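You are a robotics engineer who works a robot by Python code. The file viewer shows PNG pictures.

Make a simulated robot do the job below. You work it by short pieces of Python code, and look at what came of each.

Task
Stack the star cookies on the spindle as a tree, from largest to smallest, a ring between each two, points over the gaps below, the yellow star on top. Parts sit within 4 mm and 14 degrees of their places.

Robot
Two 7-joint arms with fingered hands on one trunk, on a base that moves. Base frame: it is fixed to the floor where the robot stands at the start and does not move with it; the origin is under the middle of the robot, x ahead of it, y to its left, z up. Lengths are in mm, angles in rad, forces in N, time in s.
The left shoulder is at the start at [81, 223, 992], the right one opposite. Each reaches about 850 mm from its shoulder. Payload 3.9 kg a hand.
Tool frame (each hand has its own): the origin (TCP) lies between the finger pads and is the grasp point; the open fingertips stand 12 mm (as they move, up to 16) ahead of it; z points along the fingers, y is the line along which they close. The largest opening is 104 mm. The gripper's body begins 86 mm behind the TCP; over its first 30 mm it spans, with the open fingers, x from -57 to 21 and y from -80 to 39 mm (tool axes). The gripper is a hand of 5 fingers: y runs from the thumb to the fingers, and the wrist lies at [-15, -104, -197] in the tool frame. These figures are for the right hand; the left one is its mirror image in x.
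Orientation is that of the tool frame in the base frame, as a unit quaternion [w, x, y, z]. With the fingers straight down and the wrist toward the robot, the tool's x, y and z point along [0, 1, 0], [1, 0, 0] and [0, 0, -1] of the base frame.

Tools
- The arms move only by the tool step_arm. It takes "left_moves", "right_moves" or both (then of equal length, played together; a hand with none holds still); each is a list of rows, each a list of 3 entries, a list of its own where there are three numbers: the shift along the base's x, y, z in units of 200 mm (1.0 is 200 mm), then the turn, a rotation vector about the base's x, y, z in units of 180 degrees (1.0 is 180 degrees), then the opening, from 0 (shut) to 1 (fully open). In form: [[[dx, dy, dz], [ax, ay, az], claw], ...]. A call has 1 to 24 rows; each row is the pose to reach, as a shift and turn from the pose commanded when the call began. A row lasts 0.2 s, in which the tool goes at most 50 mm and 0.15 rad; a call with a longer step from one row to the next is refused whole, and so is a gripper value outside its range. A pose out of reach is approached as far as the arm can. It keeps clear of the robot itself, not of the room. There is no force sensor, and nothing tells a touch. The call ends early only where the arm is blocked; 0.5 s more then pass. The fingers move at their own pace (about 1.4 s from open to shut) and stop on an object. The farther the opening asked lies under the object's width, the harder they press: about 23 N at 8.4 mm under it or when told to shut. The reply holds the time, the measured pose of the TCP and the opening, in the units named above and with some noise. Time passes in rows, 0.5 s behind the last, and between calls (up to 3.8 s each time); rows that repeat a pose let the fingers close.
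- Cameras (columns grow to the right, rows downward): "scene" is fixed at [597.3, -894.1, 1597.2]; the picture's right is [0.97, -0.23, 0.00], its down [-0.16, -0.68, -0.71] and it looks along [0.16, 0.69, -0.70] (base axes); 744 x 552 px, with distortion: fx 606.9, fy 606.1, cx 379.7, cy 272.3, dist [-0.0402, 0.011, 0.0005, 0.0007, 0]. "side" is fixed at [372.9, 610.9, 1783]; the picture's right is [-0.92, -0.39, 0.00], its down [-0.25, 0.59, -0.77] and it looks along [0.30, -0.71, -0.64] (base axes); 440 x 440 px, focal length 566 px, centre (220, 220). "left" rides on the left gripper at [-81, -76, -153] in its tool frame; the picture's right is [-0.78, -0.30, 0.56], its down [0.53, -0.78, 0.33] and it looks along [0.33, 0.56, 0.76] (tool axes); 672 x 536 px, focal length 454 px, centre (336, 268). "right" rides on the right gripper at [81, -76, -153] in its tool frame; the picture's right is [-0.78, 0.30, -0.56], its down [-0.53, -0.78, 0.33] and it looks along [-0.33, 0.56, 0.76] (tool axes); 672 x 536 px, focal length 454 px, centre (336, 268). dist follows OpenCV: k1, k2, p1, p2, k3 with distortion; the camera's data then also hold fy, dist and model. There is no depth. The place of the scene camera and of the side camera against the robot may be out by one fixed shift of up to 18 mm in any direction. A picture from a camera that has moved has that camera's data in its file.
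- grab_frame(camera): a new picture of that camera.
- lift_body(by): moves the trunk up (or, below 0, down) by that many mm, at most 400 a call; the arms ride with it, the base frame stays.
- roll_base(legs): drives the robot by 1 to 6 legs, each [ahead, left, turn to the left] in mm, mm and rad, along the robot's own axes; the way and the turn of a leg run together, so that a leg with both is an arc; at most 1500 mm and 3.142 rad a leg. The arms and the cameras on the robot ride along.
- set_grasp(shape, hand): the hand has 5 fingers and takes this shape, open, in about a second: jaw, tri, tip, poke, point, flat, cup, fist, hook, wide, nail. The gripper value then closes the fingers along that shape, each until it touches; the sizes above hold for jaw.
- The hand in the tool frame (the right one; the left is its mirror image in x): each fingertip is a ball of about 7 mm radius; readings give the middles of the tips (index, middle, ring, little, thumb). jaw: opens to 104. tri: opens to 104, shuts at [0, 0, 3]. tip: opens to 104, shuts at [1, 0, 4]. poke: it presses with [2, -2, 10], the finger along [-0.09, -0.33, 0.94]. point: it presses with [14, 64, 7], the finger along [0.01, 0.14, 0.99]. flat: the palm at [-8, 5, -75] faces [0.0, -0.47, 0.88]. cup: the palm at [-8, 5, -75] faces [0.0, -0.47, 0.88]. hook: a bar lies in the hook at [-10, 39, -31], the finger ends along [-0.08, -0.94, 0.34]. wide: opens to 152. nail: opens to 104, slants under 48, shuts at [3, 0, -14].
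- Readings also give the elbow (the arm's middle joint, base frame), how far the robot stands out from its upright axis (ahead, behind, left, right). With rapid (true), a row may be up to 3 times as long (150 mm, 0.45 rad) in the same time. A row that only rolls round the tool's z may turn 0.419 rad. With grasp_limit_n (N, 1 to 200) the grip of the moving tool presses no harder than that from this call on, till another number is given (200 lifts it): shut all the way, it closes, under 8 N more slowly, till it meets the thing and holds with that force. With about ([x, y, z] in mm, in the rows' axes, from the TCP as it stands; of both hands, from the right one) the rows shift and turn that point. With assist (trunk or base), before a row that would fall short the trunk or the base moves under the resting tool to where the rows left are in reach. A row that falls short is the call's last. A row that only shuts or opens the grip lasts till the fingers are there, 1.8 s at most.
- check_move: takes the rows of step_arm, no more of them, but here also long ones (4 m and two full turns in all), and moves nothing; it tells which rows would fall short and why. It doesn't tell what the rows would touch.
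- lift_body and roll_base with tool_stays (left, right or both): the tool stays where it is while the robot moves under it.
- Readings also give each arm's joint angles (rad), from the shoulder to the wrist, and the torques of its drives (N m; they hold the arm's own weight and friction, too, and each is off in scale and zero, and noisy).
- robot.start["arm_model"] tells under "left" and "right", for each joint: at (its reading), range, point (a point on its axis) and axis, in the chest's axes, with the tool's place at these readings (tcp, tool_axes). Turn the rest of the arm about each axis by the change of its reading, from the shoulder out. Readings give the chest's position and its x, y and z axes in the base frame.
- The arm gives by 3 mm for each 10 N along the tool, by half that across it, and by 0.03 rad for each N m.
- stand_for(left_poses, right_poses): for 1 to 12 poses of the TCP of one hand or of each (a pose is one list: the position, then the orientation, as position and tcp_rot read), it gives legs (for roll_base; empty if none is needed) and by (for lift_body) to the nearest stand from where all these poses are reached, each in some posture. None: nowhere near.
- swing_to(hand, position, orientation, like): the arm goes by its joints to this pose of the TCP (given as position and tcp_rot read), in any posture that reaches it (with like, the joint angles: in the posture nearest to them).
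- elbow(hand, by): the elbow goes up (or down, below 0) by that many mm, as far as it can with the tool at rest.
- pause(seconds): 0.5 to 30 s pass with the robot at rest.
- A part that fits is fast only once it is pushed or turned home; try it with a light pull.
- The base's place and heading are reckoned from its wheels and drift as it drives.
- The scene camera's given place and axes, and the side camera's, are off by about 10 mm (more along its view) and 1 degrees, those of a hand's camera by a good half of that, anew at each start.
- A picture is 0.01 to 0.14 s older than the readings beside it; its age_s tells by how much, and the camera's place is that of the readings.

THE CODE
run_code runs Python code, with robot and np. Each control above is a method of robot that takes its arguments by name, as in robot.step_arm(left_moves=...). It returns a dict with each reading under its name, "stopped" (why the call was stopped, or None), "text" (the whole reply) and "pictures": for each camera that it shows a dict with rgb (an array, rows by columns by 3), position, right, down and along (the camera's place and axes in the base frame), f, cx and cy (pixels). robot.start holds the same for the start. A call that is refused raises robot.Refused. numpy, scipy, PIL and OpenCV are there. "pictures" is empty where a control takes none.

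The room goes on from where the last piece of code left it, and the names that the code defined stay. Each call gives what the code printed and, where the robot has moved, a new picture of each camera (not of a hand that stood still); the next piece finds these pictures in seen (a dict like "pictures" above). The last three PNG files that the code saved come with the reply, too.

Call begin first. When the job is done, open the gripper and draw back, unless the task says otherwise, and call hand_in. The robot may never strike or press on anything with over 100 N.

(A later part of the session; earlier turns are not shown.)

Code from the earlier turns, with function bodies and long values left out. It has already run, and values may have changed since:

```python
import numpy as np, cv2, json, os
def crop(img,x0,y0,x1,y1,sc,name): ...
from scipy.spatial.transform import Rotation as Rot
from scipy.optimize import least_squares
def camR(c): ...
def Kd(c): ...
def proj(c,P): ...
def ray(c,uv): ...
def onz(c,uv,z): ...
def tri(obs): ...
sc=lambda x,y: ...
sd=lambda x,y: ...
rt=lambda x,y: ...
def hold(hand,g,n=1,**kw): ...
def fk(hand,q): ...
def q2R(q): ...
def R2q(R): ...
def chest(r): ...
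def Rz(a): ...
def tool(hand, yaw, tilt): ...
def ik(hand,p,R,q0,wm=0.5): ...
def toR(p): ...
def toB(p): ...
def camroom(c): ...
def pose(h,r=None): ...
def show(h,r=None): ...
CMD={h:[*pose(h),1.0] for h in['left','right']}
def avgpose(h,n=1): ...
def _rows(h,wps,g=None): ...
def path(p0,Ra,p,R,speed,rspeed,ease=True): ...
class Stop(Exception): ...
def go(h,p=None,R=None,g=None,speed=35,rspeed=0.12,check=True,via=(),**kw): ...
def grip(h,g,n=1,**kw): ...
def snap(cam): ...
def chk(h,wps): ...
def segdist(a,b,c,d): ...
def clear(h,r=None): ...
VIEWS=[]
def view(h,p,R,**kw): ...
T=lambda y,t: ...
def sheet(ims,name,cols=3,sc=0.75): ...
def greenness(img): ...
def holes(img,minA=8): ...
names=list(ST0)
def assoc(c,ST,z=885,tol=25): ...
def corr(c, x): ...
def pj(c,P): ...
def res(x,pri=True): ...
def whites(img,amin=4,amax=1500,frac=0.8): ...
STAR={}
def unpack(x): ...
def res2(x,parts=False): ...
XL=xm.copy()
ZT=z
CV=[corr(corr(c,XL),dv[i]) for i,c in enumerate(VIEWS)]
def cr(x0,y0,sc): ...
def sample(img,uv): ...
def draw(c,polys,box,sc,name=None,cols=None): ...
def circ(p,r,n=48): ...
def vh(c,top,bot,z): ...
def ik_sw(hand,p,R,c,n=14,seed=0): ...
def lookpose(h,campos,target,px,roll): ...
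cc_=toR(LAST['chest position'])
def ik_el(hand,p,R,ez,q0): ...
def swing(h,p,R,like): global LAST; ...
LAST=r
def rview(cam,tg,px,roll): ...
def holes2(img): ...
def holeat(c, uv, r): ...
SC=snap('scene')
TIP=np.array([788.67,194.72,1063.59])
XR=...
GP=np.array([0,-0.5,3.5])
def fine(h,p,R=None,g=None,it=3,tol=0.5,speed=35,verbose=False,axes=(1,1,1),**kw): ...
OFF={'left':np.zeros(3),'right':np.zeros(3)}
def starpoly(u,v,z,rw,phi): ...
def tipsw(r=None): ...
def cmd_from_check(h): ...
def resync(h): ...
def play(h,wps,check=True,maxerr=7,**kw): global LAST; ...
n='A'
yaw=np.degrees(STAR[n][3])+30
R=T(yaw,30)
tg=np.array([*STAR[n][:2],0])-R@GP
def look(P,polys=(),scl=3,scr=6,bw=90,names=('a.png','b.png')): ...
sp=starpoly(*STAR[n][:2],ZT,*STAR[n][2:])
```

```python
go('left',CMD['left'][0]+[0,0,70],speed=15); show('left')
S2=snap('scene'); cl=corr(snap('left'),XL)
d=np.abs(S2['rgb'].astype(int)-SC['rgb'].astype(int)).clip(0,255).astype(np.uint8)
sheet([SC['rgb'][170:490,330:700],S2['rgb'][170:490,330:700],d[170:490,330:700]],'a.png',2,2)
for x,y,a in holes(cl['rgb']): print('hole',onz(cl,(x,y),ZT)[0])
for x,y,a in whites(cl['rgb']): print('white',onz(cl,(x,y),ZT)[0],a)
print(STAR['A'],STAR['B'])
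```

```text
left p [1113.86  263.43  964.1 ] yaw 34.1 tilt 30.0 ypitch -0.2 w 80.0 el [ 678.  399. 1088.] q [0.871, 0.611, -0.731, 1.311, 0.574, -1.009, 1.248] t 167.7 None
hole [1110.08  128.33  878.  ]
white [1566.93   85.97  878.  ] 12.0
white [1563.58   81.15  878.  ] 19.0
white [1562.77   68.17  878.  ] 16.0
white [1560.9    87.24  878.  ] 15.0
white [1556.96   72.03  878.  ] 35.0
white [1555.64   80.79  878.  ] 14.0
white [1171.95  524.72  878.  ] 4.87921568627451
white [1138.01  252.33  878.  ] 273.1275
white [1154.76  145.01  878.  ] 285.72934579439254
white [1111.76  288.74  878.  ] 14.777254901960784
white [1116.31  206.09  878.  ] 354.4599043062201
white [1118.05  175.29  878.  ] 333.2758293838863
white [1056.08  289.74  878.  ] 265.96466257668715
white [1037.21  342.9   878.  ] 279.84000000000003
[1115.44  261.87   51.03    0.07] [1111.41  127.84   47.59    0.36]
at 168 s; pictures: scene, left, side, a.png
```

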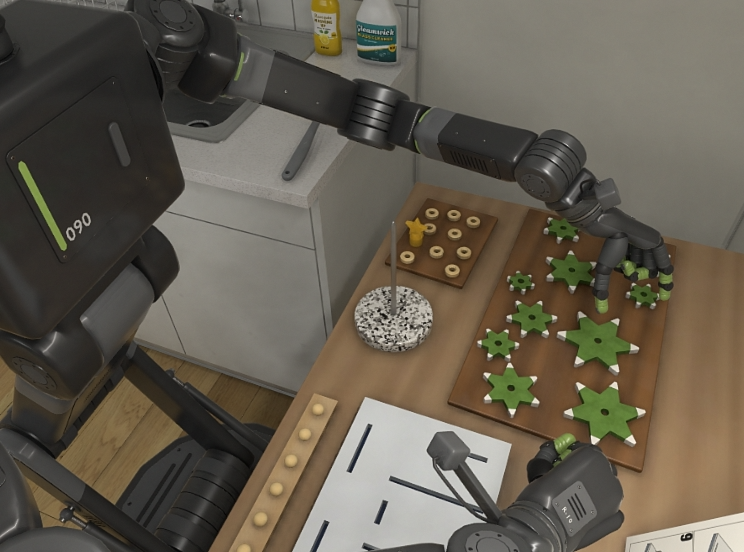

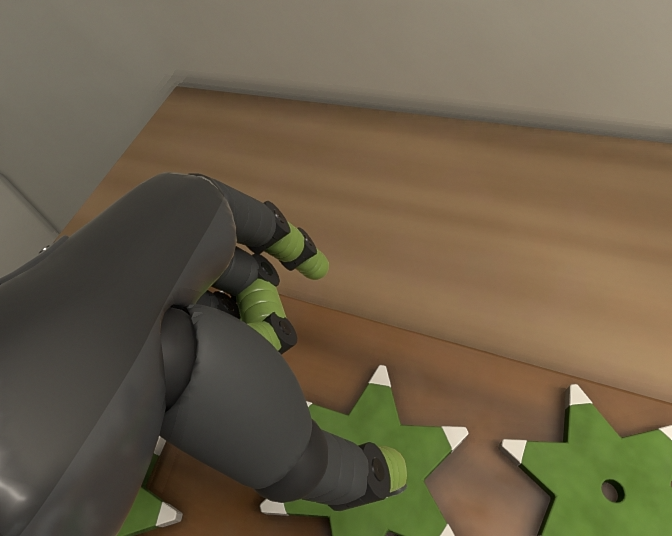

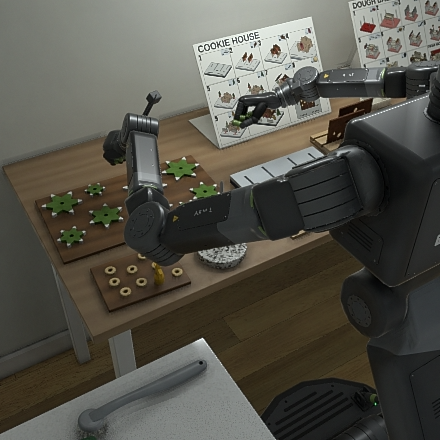

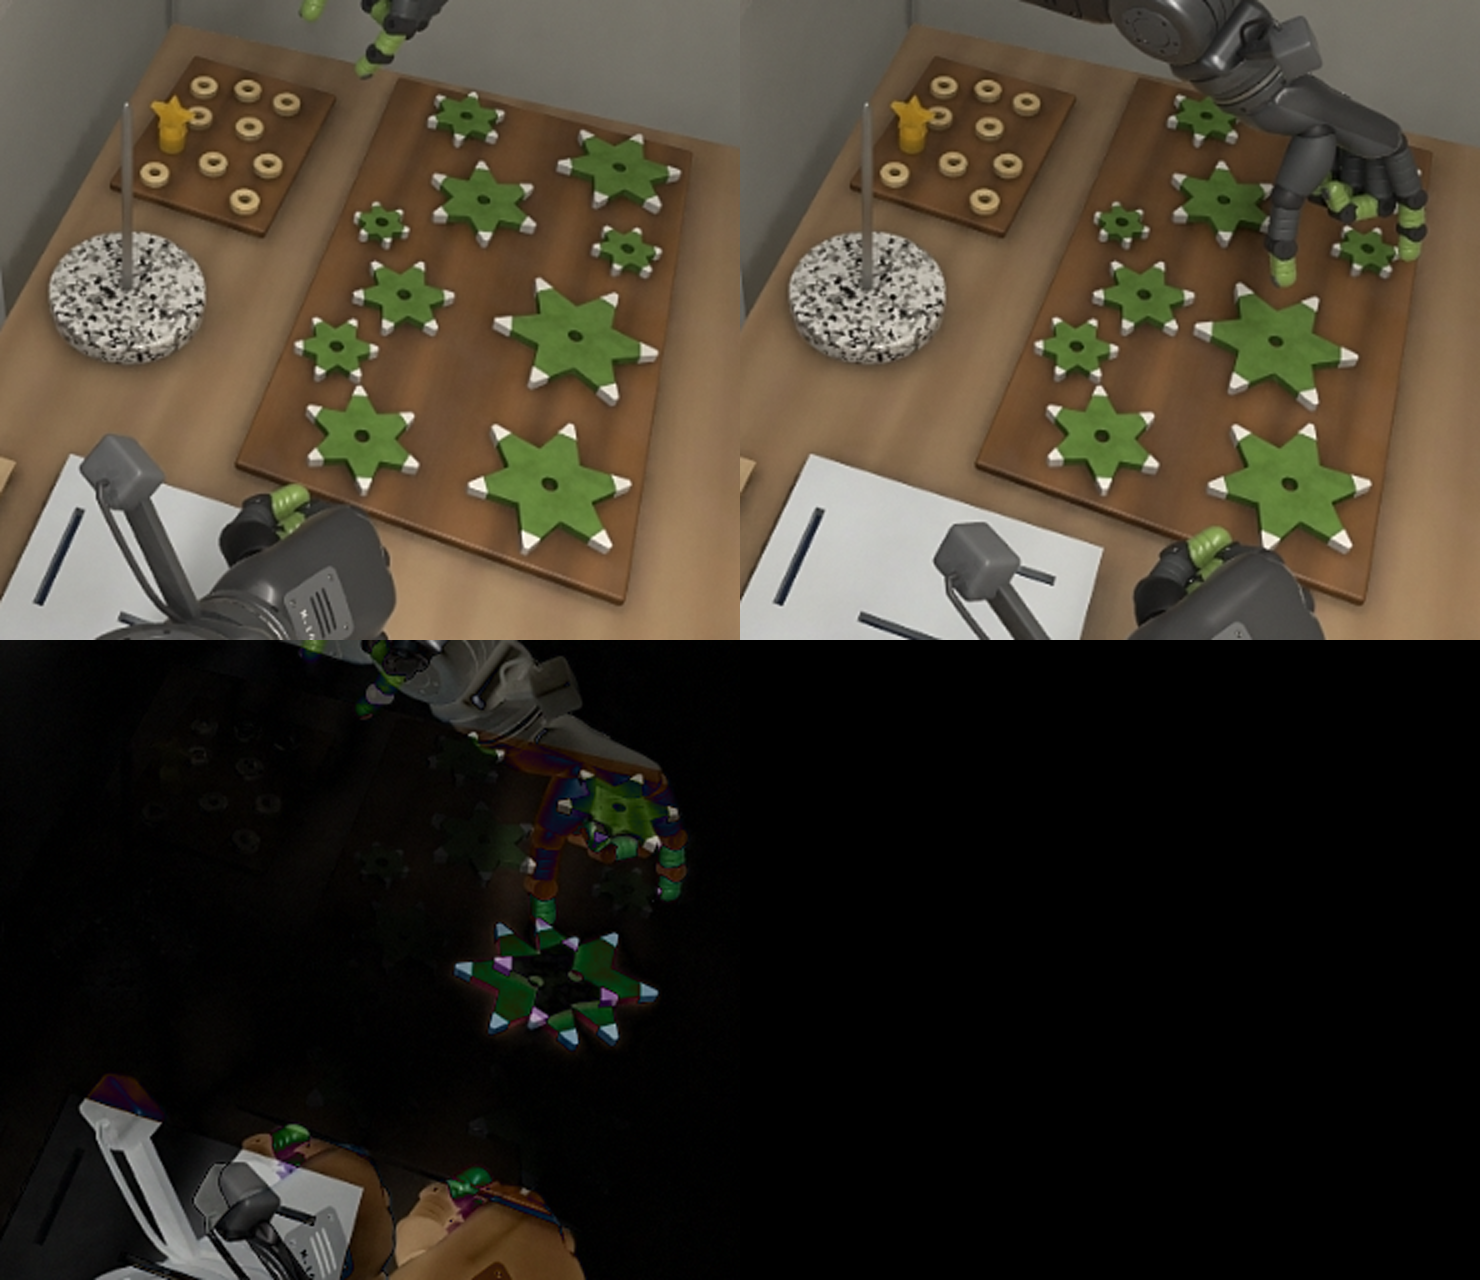

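```python
def star_segments(rt_,rn,hw=1.5):
    segs=[]
    for k in range(6):
        a=k*np.pi/3; Rk=np.array([[np.cos(a),-np.sin(a)],[np.sin(a),np.cos(a)]])
        n0=np.array([rn*np.cos(np.pi/6),-rn*np.sin(np.pi/6)]); n1=n0*[1,-1]
        t0=np.array([rt_,-hw]); t1=np.array([rt_,hw])
        segs+=[(Rk@n0,Rk@t0),(Rk@t1,Rk@n1)]
    return segs
def star_pts(rt_,rn,hw=1.5,rh=5.5,m=7,nh=20):
    P=[];N=[]
    for a,b in star_segments(rt_,rn,hw):
        d=(b-a)/np.linalg.norm(b-a)
        for t in np.linspace(0.12,0.88,m): P.append(a+(b-a)*t); N.append([d[1],-d[0]])
    for a in np.arange(nh)*2*np.pi/nh: P.append([rh*np.cos(a),rh*np.sin(a)]); N.append([-np.cos(a),-np.sin(a)])
    return np.c_[np.array(P),np.zeros(len(P))],np.c_[np.array(N),np.zeros(len(P))]
def star_outline(shape):
    return np.array([list(p)+[0] for s_ in star_segments(*shape[:3]) for p in s_]+[list(star_segments(*shape[:3])[0][0])+[0]])
def find_edges(c,Pw,Nw,rng,kind='star'):
    img=c['rgb'].astype(float); uv=pj(c,Pw)
    tang=np.cross(Nw,c.get('up',np.array([0,0,1.])))
    t2=pj(c,Pw+0.2*tang)-uv; t2/=np.linalg.norm(t2,axis=1,keepdims=True)
    n2=np.c_[t2[:,1],-t2[:,0]]; n2*=np.sign(((pj(c,Pw+0.2*Nw)-uv)*n2).sum(1))[:,None]
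    ss=np.arange(-rng-2.5,rng+2.51,0.25)
    Q=uv[:,None]+ss[None,:,None]*n2[:,None]
    prof=np.stack([np.mean([sample(img[...,k],Q+dt*t2[:,None]) for dt in(-0.8,0,0.8)],0) for k in range(3)],-1)
    ok=(uv[:,0]>rng+3)&(uv[:,0]<img.shape[1]-rng-3)&(uv[:,1]>rng+3)&(uv[:,1]<img.shape[0]-rng-3)
    ins=prof[:,:-16]; outs=prof[:,16:]           # 2 px inside / outside
    g=np.linalg.norm(prof[:,10:-6]-prof[:,6:-10],axis=2)
    r_,g_,b_=ins[...,0],ins[...,1],ins[...,2]
    if kind=='star':
        good=((g_-r_>0.16*g_)&(g_-b_>0.3*g_)&(g_>52))|((ins.min(2)>120)&(ins.max(2)-ins.min(2)<45))
        ro,go_,bo=outs[...,0],outs[...,1],outs[...,2]
        bad=((go_-ro>0.12*go_)&(go_>0.8*g_))|((outs.min(2)>0.85*ins.min(2))&(ins.min(2)>120))
        good&=~bad
    else:
        good=(r_>105)&(r_-b_>0.28*r_)&(g_>0.74*r_)&(g_<0.92*r_)&(outs[...,1]<0.85*g_)
    g=g*good; s_=ss[8:-8]
    j=np.argmax(g*np.exp(-(s_/(1.5*rng))**2),1); ii=np.arange(len(j))
    ok&=(g[ii,j]>12)&(j>0)&(j<len(s_)-1)
    g2=np.linalg.norm(prof[:,10:-6]-prof[:,6:-10],axis=2)
    off=np.zeros(len(j))
    for i in np.where(ok)[0]:
        lo,hi=max(j[i]-5,0),min(j[i]+6,len(s_)); w=np.clip(g2[i,lo:hi]-0.5*g2[i,lo:hi].max(),0,None); off[i]=(w*s_[lo:hi]).sum()/w.sum()
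    return uv+off[:,None]*n2,n2,ok
def xf(x,P):
    # x: u,v,z,phi,tilt_u,tilt_v
    Rm=Rot.from_rotvec([x[4],x[5],0]).as_matrix()@Rz(x[3]); return P@Rm.T+x[:3],Rm
def fit_star(cams,x0,shape,free=(0,1,3),fshape=False,rngs=(5,3,1.5),prior=None):
    x=np.array(x0,float); sh=np.array(shape,float); free=list(free)
    for rng in rngs:
        P,N=star_pts(*sh); Pw,Rm=xf(x,P); E=[]
        for c in cams:
            c['up']=Rm[:,2]; E.append(find_edges(c,Pw,N@Rm.T,rng))
        def f(y):
            xx=x.copy(); xx[free]=y[:len(free)]
            PP=star_pts(*y[len(free):])[0] if fshape else P
            W_=xf(xx,PP)[0]
            e=[((pj(c,W_)-q)*n2).sum(1)[ok] for c,(q,n2,ok) in zip(cams,E)]
            if prior is not None: e.append(((xx-np.array(x0))/np.array(prior))[free])
            return np.concatenate(e)
        o_=least_squares(f,np.r_[x[free],sh] if fshape else x[free],loss='cauchy',f_scale=max(0.3,rng/6),x_scale='jac')
        x[free]=o_.x[:len(free)]
        if fshape: sh=o_.x[len(free):]
    return x,sh,dict(n=[int(e[2].sum()) for e in E],inl=int((np.abs(o_.fun)<0.7).sum()),med=float(np.median(np.abs(o_.fun))))
SHAPE={};SX={}
for n_ in names:
    u,v,rw,ph=STAR[n_]
    x,sh,inf=fit_star([CV[i] for i in(1,2,3,4,9,11)],[u,v,ZT,ph,0,0],[rw*1.153-1,rw*0.555+1.65,1.5,5.5],fshape=True,rngs=(2.5,1.5))
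    SHAPE[n_]=sh;SX[n_]=x;print(n_,x[:2],'%.1f'%np.degrees(x[3]),sh,inf)
x0=SX['A'].copy(); x0[:2]=[1087.5,248.5]
x,sh,inf=fit_star([cl],x0,SHAPE['A']); print(x,np.degrees(x[3]),inf); SX['A']=x
draw(cl,[xf(x,star_outline(SHAPE['A']))[0]],(200,300,560,536),3,'a.png')
```

```text
A [1115.32  262.01] 3.9 [ 0.12 29.21 24.37  5.08] {'n': [102, 102, 100, 98, 100, 101], 'inl': 592, 'med': 0.13343265174653993}
B [1111.3   127.96] 20.3 [-1.9  27.34 25.67  5.02] {'n': [0, 20, 20, 20, 20, 20], 'inl': 100, 'med': 0.08835493964261412}
C [1133.18  459.36] 13.4 [-510.46   52.72   90.34    5.05] {'n': [20, 1, 0, 2, 24, 28], 'inl': 70, 'med': 0.0965111046786793}
D [985.67 123.41] -15.4 [144.84  21.58 -39.03   5.06] {'n': [0, 2, 55, 56, 54, 48], 'inl': 215, 'med': 0.11502933853545608}
E [1031.29  382.3 ] -20.1 [-1.64 23.63 22.43  5.15] {'n': [20, 6, 20, 20, 20, 20], 'inl': 102, 'med': 0.08600686704883889}
F [988.82 259.56] 18.9 [ 6.4  19.78 15.43  5.15] {'n': [20, 20, 20, 20, 20, 20], 'inl': 120, 'med': 0.12283856064954186}
G [1002.2   482.21] 27.4 [ 9.46 18.03 12.6   4.98] {'n': [0, 0, 0, 0, 0, 20], 'inl': 20, 'med': 0.061168031499944306}
H [951.83 193.62] 15.8 [2112.07   16.97 -886.82    4.99] {'n': [0, 17, 36, 35, 37, 35], 'inl': 149, 'med': 0.12135531746793667}
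I [1145.73  365.44] 14.4 [125.57  14.35 -38.63   4.95] {'n': [56, 44, 4, 36, 50, 49], 'inl': 233, 'med': 0.11867528580834508}
J [957.93 329.54] -5.3 [ 411.73   13.46 -169.15    5.18] {'n': [33, 6, 35, 35, 35, 35], 'inl': 179, 'med': 0.09701282435947974}
[1089.8   251.24  878.      0.13    0.      0.  ] 7.5468342733046025 {'n': [12], 'inl': 5, 'med': 0.9763748086066315}
at 168 s; pictures: a.png
```

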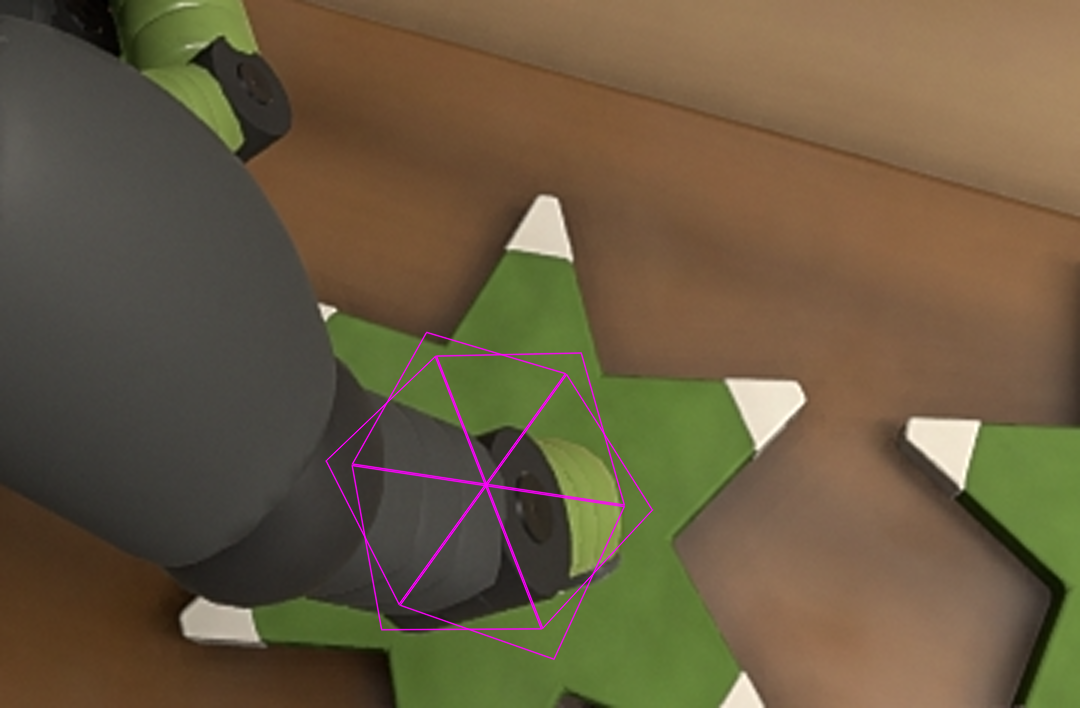

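```python
def fit_star(cams,x0,shape,free=(0,1,3),fshape=False,rngs=(5,3,1.5),prior=None):
    x=np.array(x0,float); sh=np.array(shape,float); free=list(free)
    for rng in rngs:
        P,N=star_pts(*sh); Pw,Rm=xf(x,P); E=[]
        for c in cams:
            c['up']=Rm[:,2]; E.append(find_edges(c,Pw,N@Rm.T,rng))
        def f(y):
            xx=x.copy(); xx[free]=y[:len(free)]
            PP=star_pts(sh[0],*y[len(free):])[0] if fshape else P
            W_=xf(xx,PP)[0]
            e=[((pj(c,W_)-q)*n2).sum(1)[ok] for c,(q,n2,ok) in zip(cams,E)]
            if prior is not None: e.append(((xx-np.array(x0))/np.array(prior))[free])
            return np.concatenate(e)
        o_=least_squares(f,np.r_[x[free],sh[1:]] if fshape else x[free],loss='cauchy',f_scale=max(0.3,rng/6),x_scale='jac')
        x[free]=o_.x[:len(free)]
        if fshape: sh[1:]=o_.x[len(free):]
    return x,sh,dict(n=[int(e[2].sum()) for e in E],inl=int((np.abs(o_.fun)<0.7).sum()),med=round(float(np.median(np.abs(o_.fun))),2))
for n_ in names:
    u,v,rw,ph=STAR[n_]
    x,sh,inf=fit_star([CV[i] for i in(1,2,3,4,9,11)],[u,v,ZT,ph,0,0],[rw*1.153-1,rw*0.555+1.2,1.5,5.1],fshape=True,rngs=(2.5,1.5))
    SHAPE[n_]=sh;SX[n_]=x;print(n_,x[:2],'%.1f'%np.degrees(x[3]),sh,inf)
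x0=SX['A'].copy(); x0[:2]=[1087.5,248.5]
x,sh,inf=fit_star([cl],x0,SHAPE['A']); print(x,np.degrees(x[3]),inf); SX['A']=x
draw(cl,[xf(x,star_outline(SHAPE['A']))[0]],(200,300,560,536),3,'a.png')
```

```text
A [1115.32  262.01] 4.0 [57.84 29.21  2.02  5.08] {'n': [102, 102, 100, 98, 100, 101], 'inl': 593, 'med': 0.13}
B [1111.3   127.97] 20.4 [53.87 27.34  2.06  5.02] {'n': [1, 101, 104, 100, 104, 64], 'inl': 469, 'med': 0.12}
C [1133.19  459.37] 13.1 [50.01 25.51  2.01  5.05] {'n': [100, 0, 3, 6, 80, 99], 'inl': 280, 'med': 0.13}
D [985.65 123.43] -15.4 [42.   21.71  1.98  5.06] {'n': [0, 5, 102, 102, 102, 91], 'inl': 395, 'med': 0.13}
E [1031.29  382.31] -19.9 [45.95 23.53  1.94  5.16] {'n': [103, 36, 76, 100, 87, 100], 'inl': 477, 'med': 0.13}
F [988.83 259.57] 19.0 [38.01 19.77  1.88  5.16] {'n': [88, 102, 101, 103, 100, 100], 'inl': 577, 'med': 0.15}
G [1002.22  482.21] 26.8 [34.04 17.99  2.05  4.98] {'n': [11, 32, 0, 0, 0, 99], 'inl': 134, 'med': 0.17}
H [951.8  193.59] 15.8 [30.06 16.29  1.89  4.99] {'n': [0, 53, 101, 100, 102, 103], 'inl': 453, 'med': 0.11}
I [1145.68  365.4 ] 14.3 [26.04 14.42  2.02  4.95] {'n': [99, 74, 7, 63, 99, 95], 'inl': 415, 'med': 0.14}
J [957.92 329.57] -5.3 [22.05 12.34  1.91  5.18] {'n': [94, 26, 101, 104, 98, 100], 'inl': 495, 'med': 0.15}
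[1087.11  248.    878.      0.09    0.      0.  ] 4.963809527315361 {'n': [47], 'inl': 45, 'med': 0.22}
at 168 s; pictures: a.png
```

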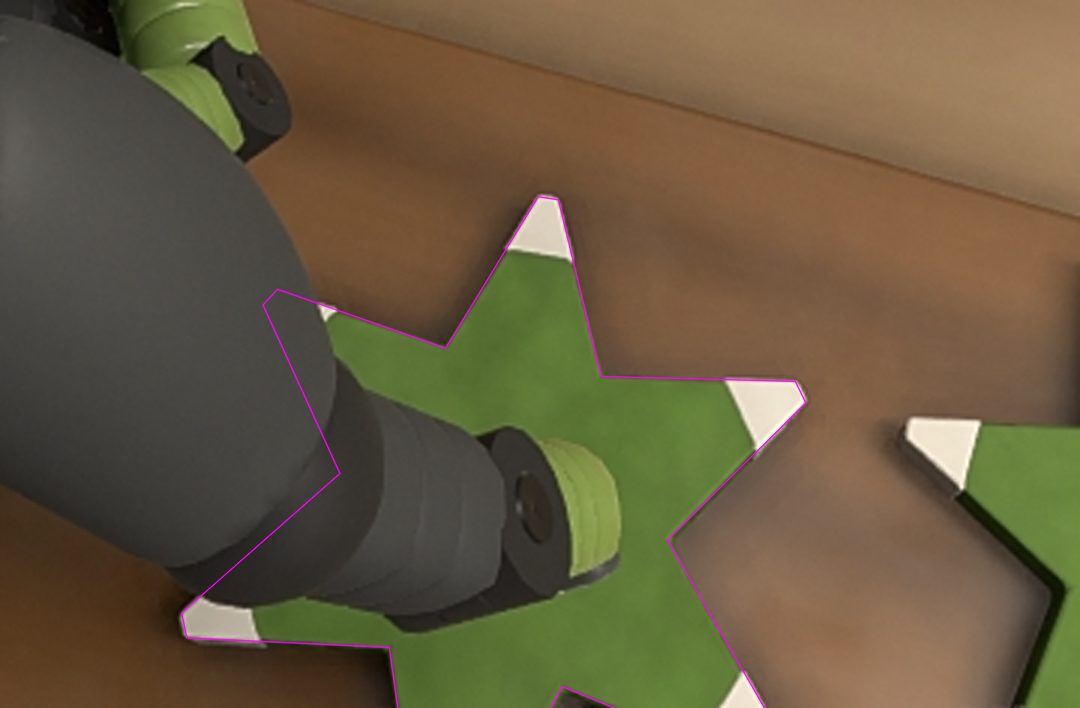

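```python
n='A'
def target_for(n,yaw_near):
    ph=np.degrees(SX[n][3])+30; yaw=ph+60*np.round((yaw_near-ph)/60); R=T(yaw,30)
    tg=np.array([*SX[n][:2],0])-R@GP; return tg,R
tg,R=target_for(n,34); tg[2]=930
print(fine('left',tg,R,speed=20)); 
cl=corr(snap('left'),XL); print(fit_star([cl],SX[n],SHAPE[n]))
tg[2]=897
print(fine('left',tg,R,speed=10)); show('left'); print(clear('left'))
cl,c=look([*SX[n][:2],ZT],[xf(SX[n],star_outline(SHAPE[n]))[0]])
print(fit_star([cl],SX[n],SHAPE[n])); print(fit_star([cl],SX[n],SHAPE[n],free=range(6)))
print(fit_star([c],SX[n],SHAPE[n],rngs=(3,1.5)))
```

```text
[-0.16 -0.17 -0.2 ]
(array([1088.06,  246.58,  878.  ,    0.09,    0.  ,    0.  ]), array([57.84, 29.21,  2.02,  5.08]), {'n': [68], 'inl': 60, 'med': 0.29})
[-0.19 -0.31 -0.3 ]
left p [1086.7   250.04  897.3 ] yaw 34.8 tilt 29.9 ypitch -0.1 w 80.0 el [ 653.  394. 1059.] q [0.721, 0.602, -0.733, 1.353, 0.456, -0.922, 1.342] t 171.5 None
([240, 138], array([ 655.,  397., 1056.]), array([ 936.,  284., 1063.]))
(array([1088.2 ,  246.83,  878.  ,    0.09,    0.  ,    0.  ]), array([57.84, 29.21,  2.02,  5.08]), {'n': [68], 'inl': 66, 'med': 0.32})
(array([1088.48,  246.85,  877.1 ,    0.09,    0.  ,   -0.01]), array([57.84, 29.21,  2.02,  5.08]), {'n': [69], 'inl': 62, 'med': 0.26})
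(array([1088.36,  249.61,  878.  ,    0.08,    0.  ,    0.  ]), array([57.84, 29.21,  2.02,  5.08]), {'n': [84], 'inl': 81, 'med': 0.17})
at 172 s; pictures: scene, left, side, a.png, b.png
```

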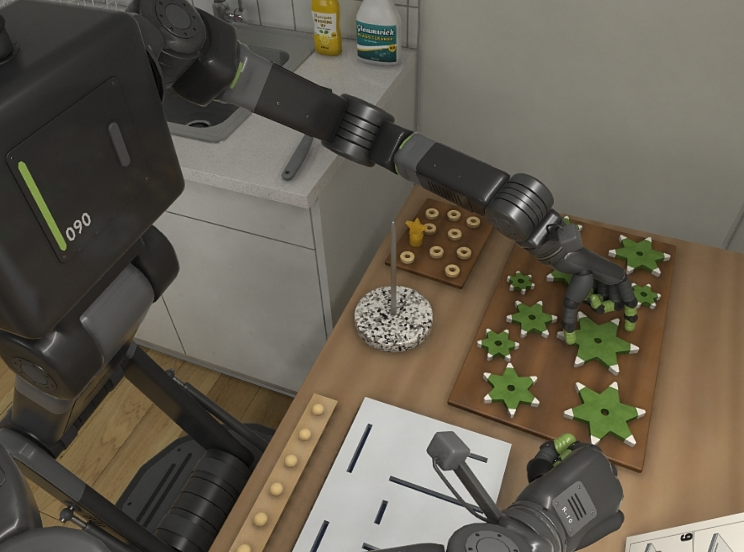

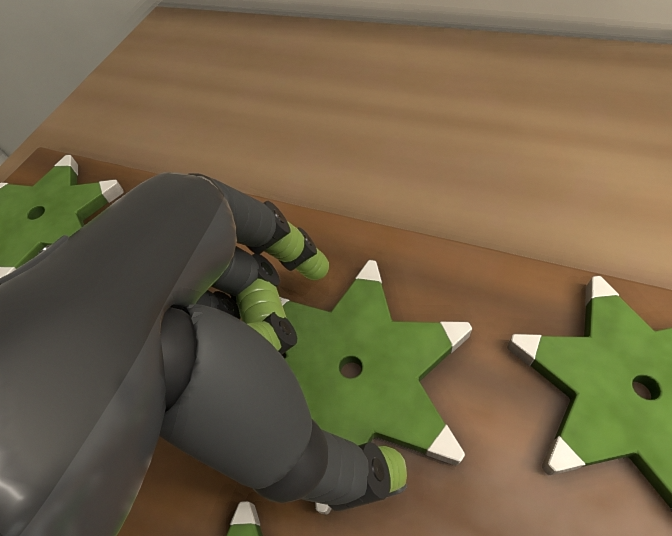

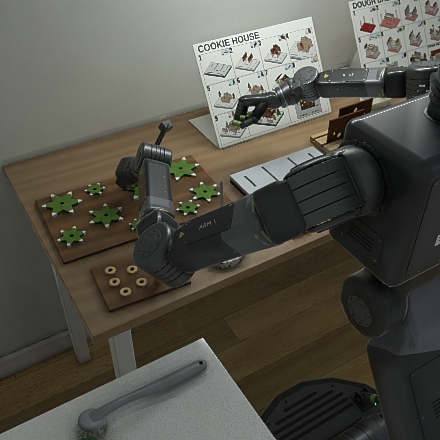

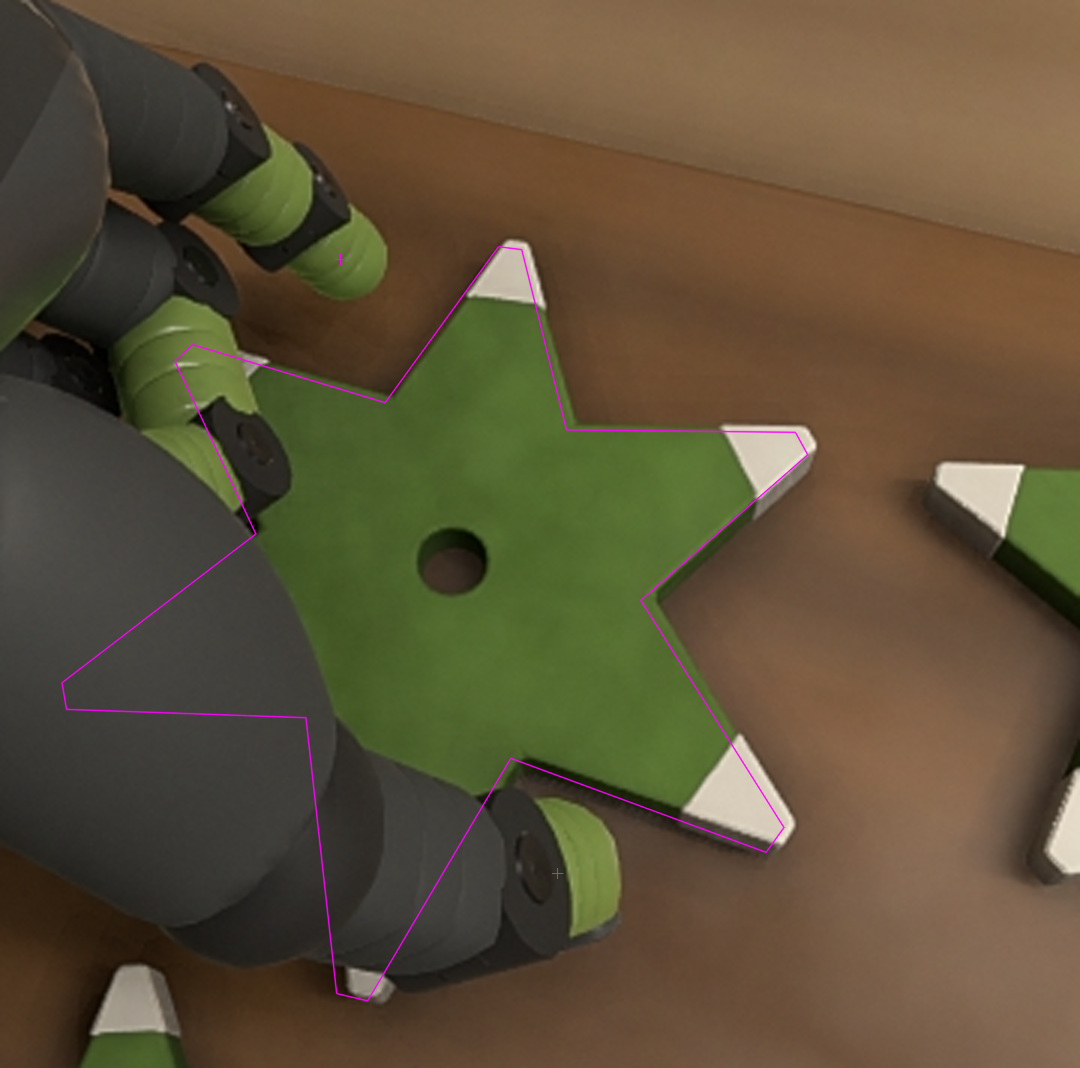

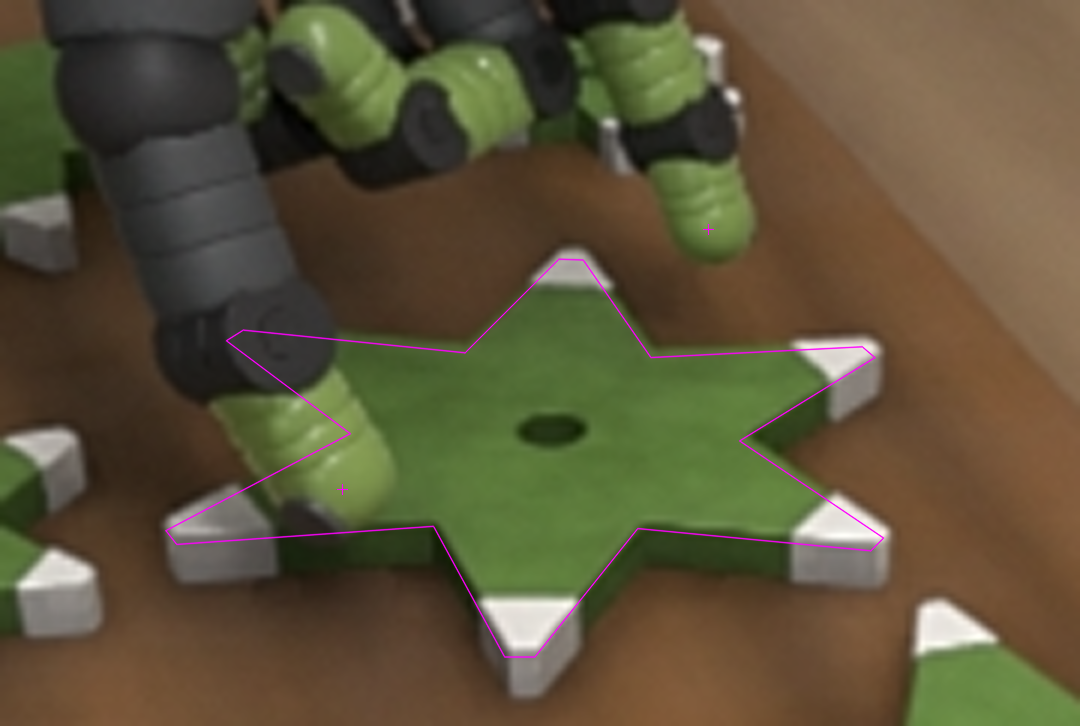

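```python
def hsnap(h,r=None):
    """picture with a camera tied rigidly to one averaged tool pose"""
    c=snap(h); pr,Rr_=pose(h)
    Rc=camR(c); U,_,Vt=np.linalg.svd(Rc); Rc=U@Vt
    Rt=Rc.T@MTR[h]; pt=c['position']-Rt@MTP[h]
    Rm=Rot.from_matrix(np.array([Rt,Rr_])).mean().as_matrix(); pm=(pt+pr)/2
    d=dict(c); d['position']=pm+Rm@MTP[h]; d['right'],d['down'],d['along']=MTR[h]@Rm.T
    d=corr(d,XL if h=='left' else XR); d['tcp']=(pm,Rm); d['dp']=pt-pr
    return d
# nominal mount as the mean over the views so far
ps=[];Rs=[]
for c_ in VIEWS:
    p_,R_=c_['pose']; Rc=camR(c_); U,_,Vt=np.linalg.svd(Rc); ps.append(R_.T@(c_['position']-p_)); Rs.append((U@Vt)@R_)
print(np.mean(ps,0),np.std(ps,0))
MTP={'left':np.mean(ps,0)};MTR={'left':Rot.from_matrix(np.array(Rs)).mean().as_matrix()}
Mx=np.diag([-1,1,1.]); MTP['right']=Mx@MTP['left']; MTR['right']=Mx@MTR['left']@Mx
print(MTR['right'].round(3).tolist())
cl=hsnap('left'); SX[n],_,inf=fit_star([cl],SX[n],SHAPE[n]); print(SX[n],inf,cl['dp'])
tg,R=target_for(n,34); tg[2]=889
print(fine('left',tg,R,speed=8))
for zz in [887,885.5,884,883,882,881,880]:
    tg[2]=zz; go('left',tg+OFF['left'])
    cl=hsnap('left'); x,_,inf=fit_star([cl],SX[n],SHAPE[n],free=(0,1,2,3),rngs=(3,1.5))
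    print(zz,pose('left')[0],'cam-based height over star %.2f'%(cl['tcp'][0][2]-x[2]),x[:3],LAST['left_fingertips'][0],LAST['left_fingertips'][4],LAST['left_joint torques'])
    if pose('left')[0][2]-zz>1.5: break
cl,c=look([*SX[n][:2],ZT],[])
```

```text
[ -80.65  -76.6  -152.34] [0.79 0.68 0.87]
[[-0.776, 0.296, -0.557], [-0.535, -0.777, 0.332], [-0.334, 0.556, 0.761]]
[1088.18  246.78  878.      0.09    0.      0.  ] {'n': [69], 'inl': 67, 'med': 0.33} [-0.17  0.12  0.7 ]
[-0.11  1.89  1.3 ]
887 [1087.99  247.77  887.  ] cam-based height over star 8.90 [1087.36  247.7   877.87] [0.0, 46.5, 3.7] [-0.2, -48.3, 3.1] [13.62, 4.25, 5.58, 5.09, -0.5, 0.79, -0.04]
885.5 [1087.1   248.01  885.1 ] cam-based height over star 6.99 [1087.36  247.74  878.34] [0.0, 46.5, 3.7] [-0.2, -48.3, 3.1] [13.42, 4.07, 5.59, 5.05, -0.48, 0.84, 0.0]
884 [1088.35  248.13  882.9 ] cam-based height over star 5.99 [1087.8   247.33  877.73] [0.0, 46.5, 3.7] [-0.2, -48.3, 3.1] [13.54, 4.08, 5.68, 5.24, -0.52, 0.78, -0.02]
883 [1087.02  247.6   882.8 ] cam-based height over star 4.36 [1087.93  248.35  878.23] [0.0, 46.5, 3.7] [-0.2, -48.3, 3.1] [13.53, 4.2, 5.85, 5.32, -0.37, 0.77, -0.04]
882 [1087.41  247.38  882.7 ] cam-based height over star 4.01 [1087.83  247.57  878.3 ] [0.0, 46.5, 3.7] [-0.2, -48.3, 3.1] [14.31, 4.71, 5.63, 4.84, -0.55, 0.81, -0.01]
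881 [1087.69  247.32  882.7 ] cam-based height over star 4.15 [1087.75  247.82  878.19] [0.0, 46.5, 3.7] [-0.2, -48.3, 3.1] [13.73, 4.26, 5.6, 4.86, -0.55, 0.78, 0.0]
at 177 s; pictures: scene, left, side, a.png, b.png
```

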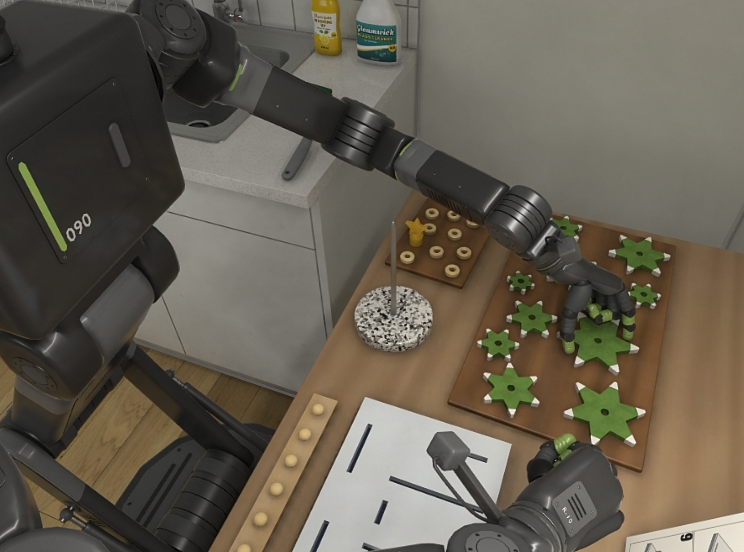

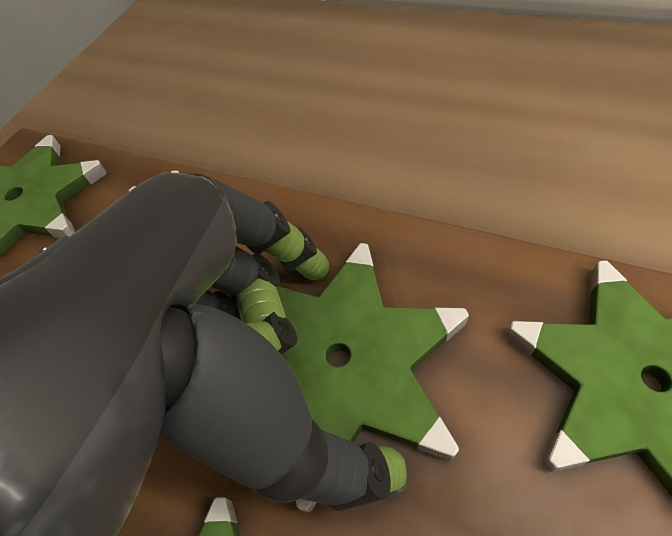

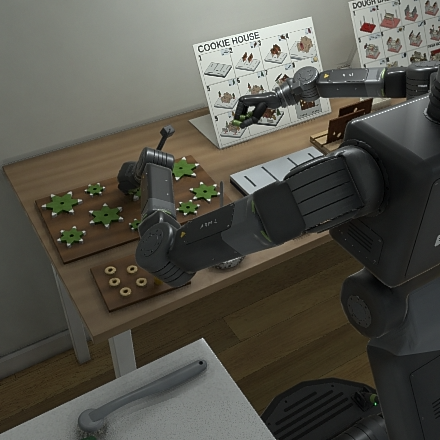

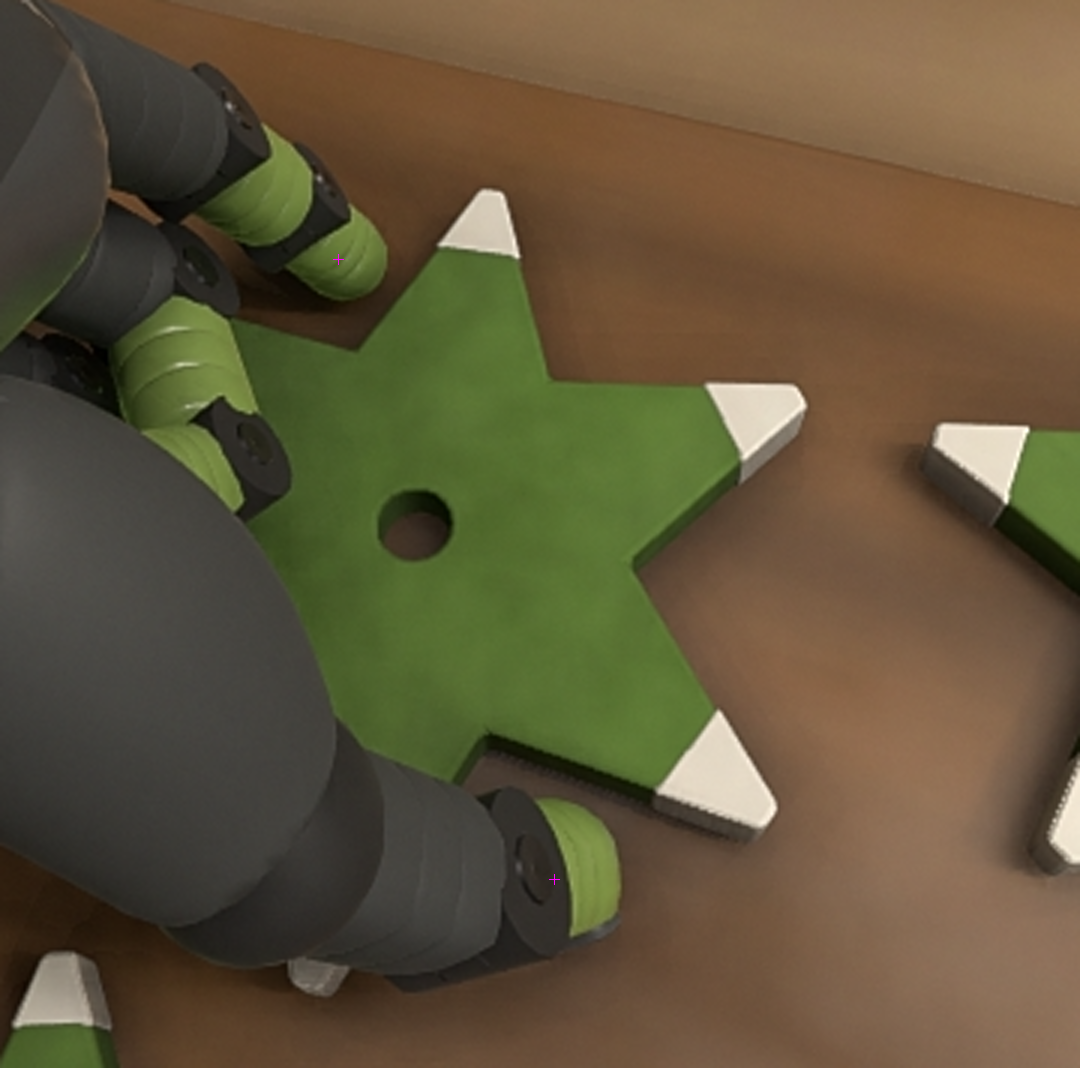

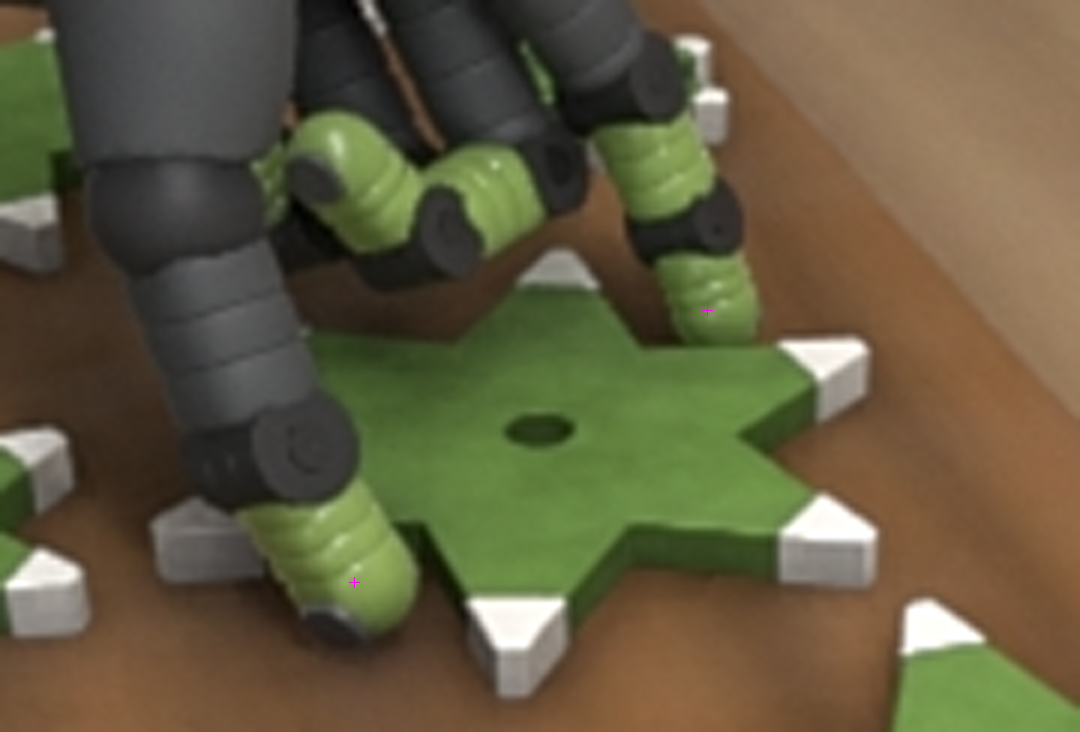

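```python
tg[2]=882.3; go('left',tg+OFF['left'])
r=grip('left',0.0,2,grasp_limit_n=8); show('left'); print(LAST['left_fingertips'])
cl=hsnap('left'); x,_,inf=fit_star([cl],SX[n],SHAPE[n],free=range(6)); print('closed',x[:3],np.degrees(x[3:]),inf)
im1=draw(cl,[xf(x,star_outline(SHAPE[n]))[0]],(200,180,560,536),2)
def rel(x,cl):
    p,R=cl['tcp']; return R.T@(x[:3]-p), R.T@xf(x,np.zeros((1,3)))[1]
def unrel(rl,cl):
    p,R=cl['tcp']; Rm=R@rl[1]; nz=Rm[:,2]; ax=np.cross([0,0,1],nz); sn=np.linalg.norm(ax); rv=ax/max(sn,1e-9)*np.arcsin(min(sn,1))
    Rr_=Rot.from_rotvec(-rv).as_matrix()@Rm
    return np.r_[p+R@rl[0],np.arctan2(Rr_[1,0],Rr_[0,0]),rv[:2]]
HELD=rel(x,cl); print(HELD[0])
go('left',CMD['left'][0]+[0,0,15],speed=5); show('left'); print(LAST['left_fingertips'])
cl=hsnap('left'); x,_,inf=fit_star([cl],unrel(HELD,cl),SHAPE[n],free=range(6)); print('lifted',x[:3],np.degrees(x[3:]),inf,rel(x,cl)[0])
cl,c=look([*SX[n][:2],ZT],[xf(x,star_outline(SHAPE[n]))[0]])
```

```text
left p [1087.3   247.54  882.3 ] yaw 35.2 tilt 29.7 ypitch -0.2 w 59.1 el [ 656.  389. 1055.] q [0.723, 0.586, -0.763, 1.314, 0.435, -0.89, 1.372] t 179.5 None
[[-0.2, 38.2, 4.6], [9.7, -4.1, -50.9], [23.4, -6.9, -60.0], [36.3, -8.3, -65.0], [0.1, -36.0, 3.6]]
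closed [1090.66  246.8   877.05] [ 5.21 -0.46 -0.69] {'n': [60], 'inl': 52, 'med': 0.28}
[0.88 2.06 5.87]
left p [1088.36  245.97  896.4 ] yaw 35.2 tilt 29.8 ypitch -0.2 w 59.3 el [ 658.  392. 1058.] q [0.735, 0.597, -0.754, 1.349, 0.443, -0.929, 1.372] t 180.8 None
[[-0.2, 38.2, 4.6], [9.3, -2.9, -59.0], [24.9, -3.6, -66.3], [37.5, -6.4, -71.5], [0.1, -36.0, 3.6]]
lifted [1091.91  246.11  891.72] [ 4.35  0.88 -0.78] {'n': [58], 'inl': 53, 'med': 0.26} [0.85 2.28 5.71]
at 181 s; pictures: scene, left, side, a.png, b.png
```

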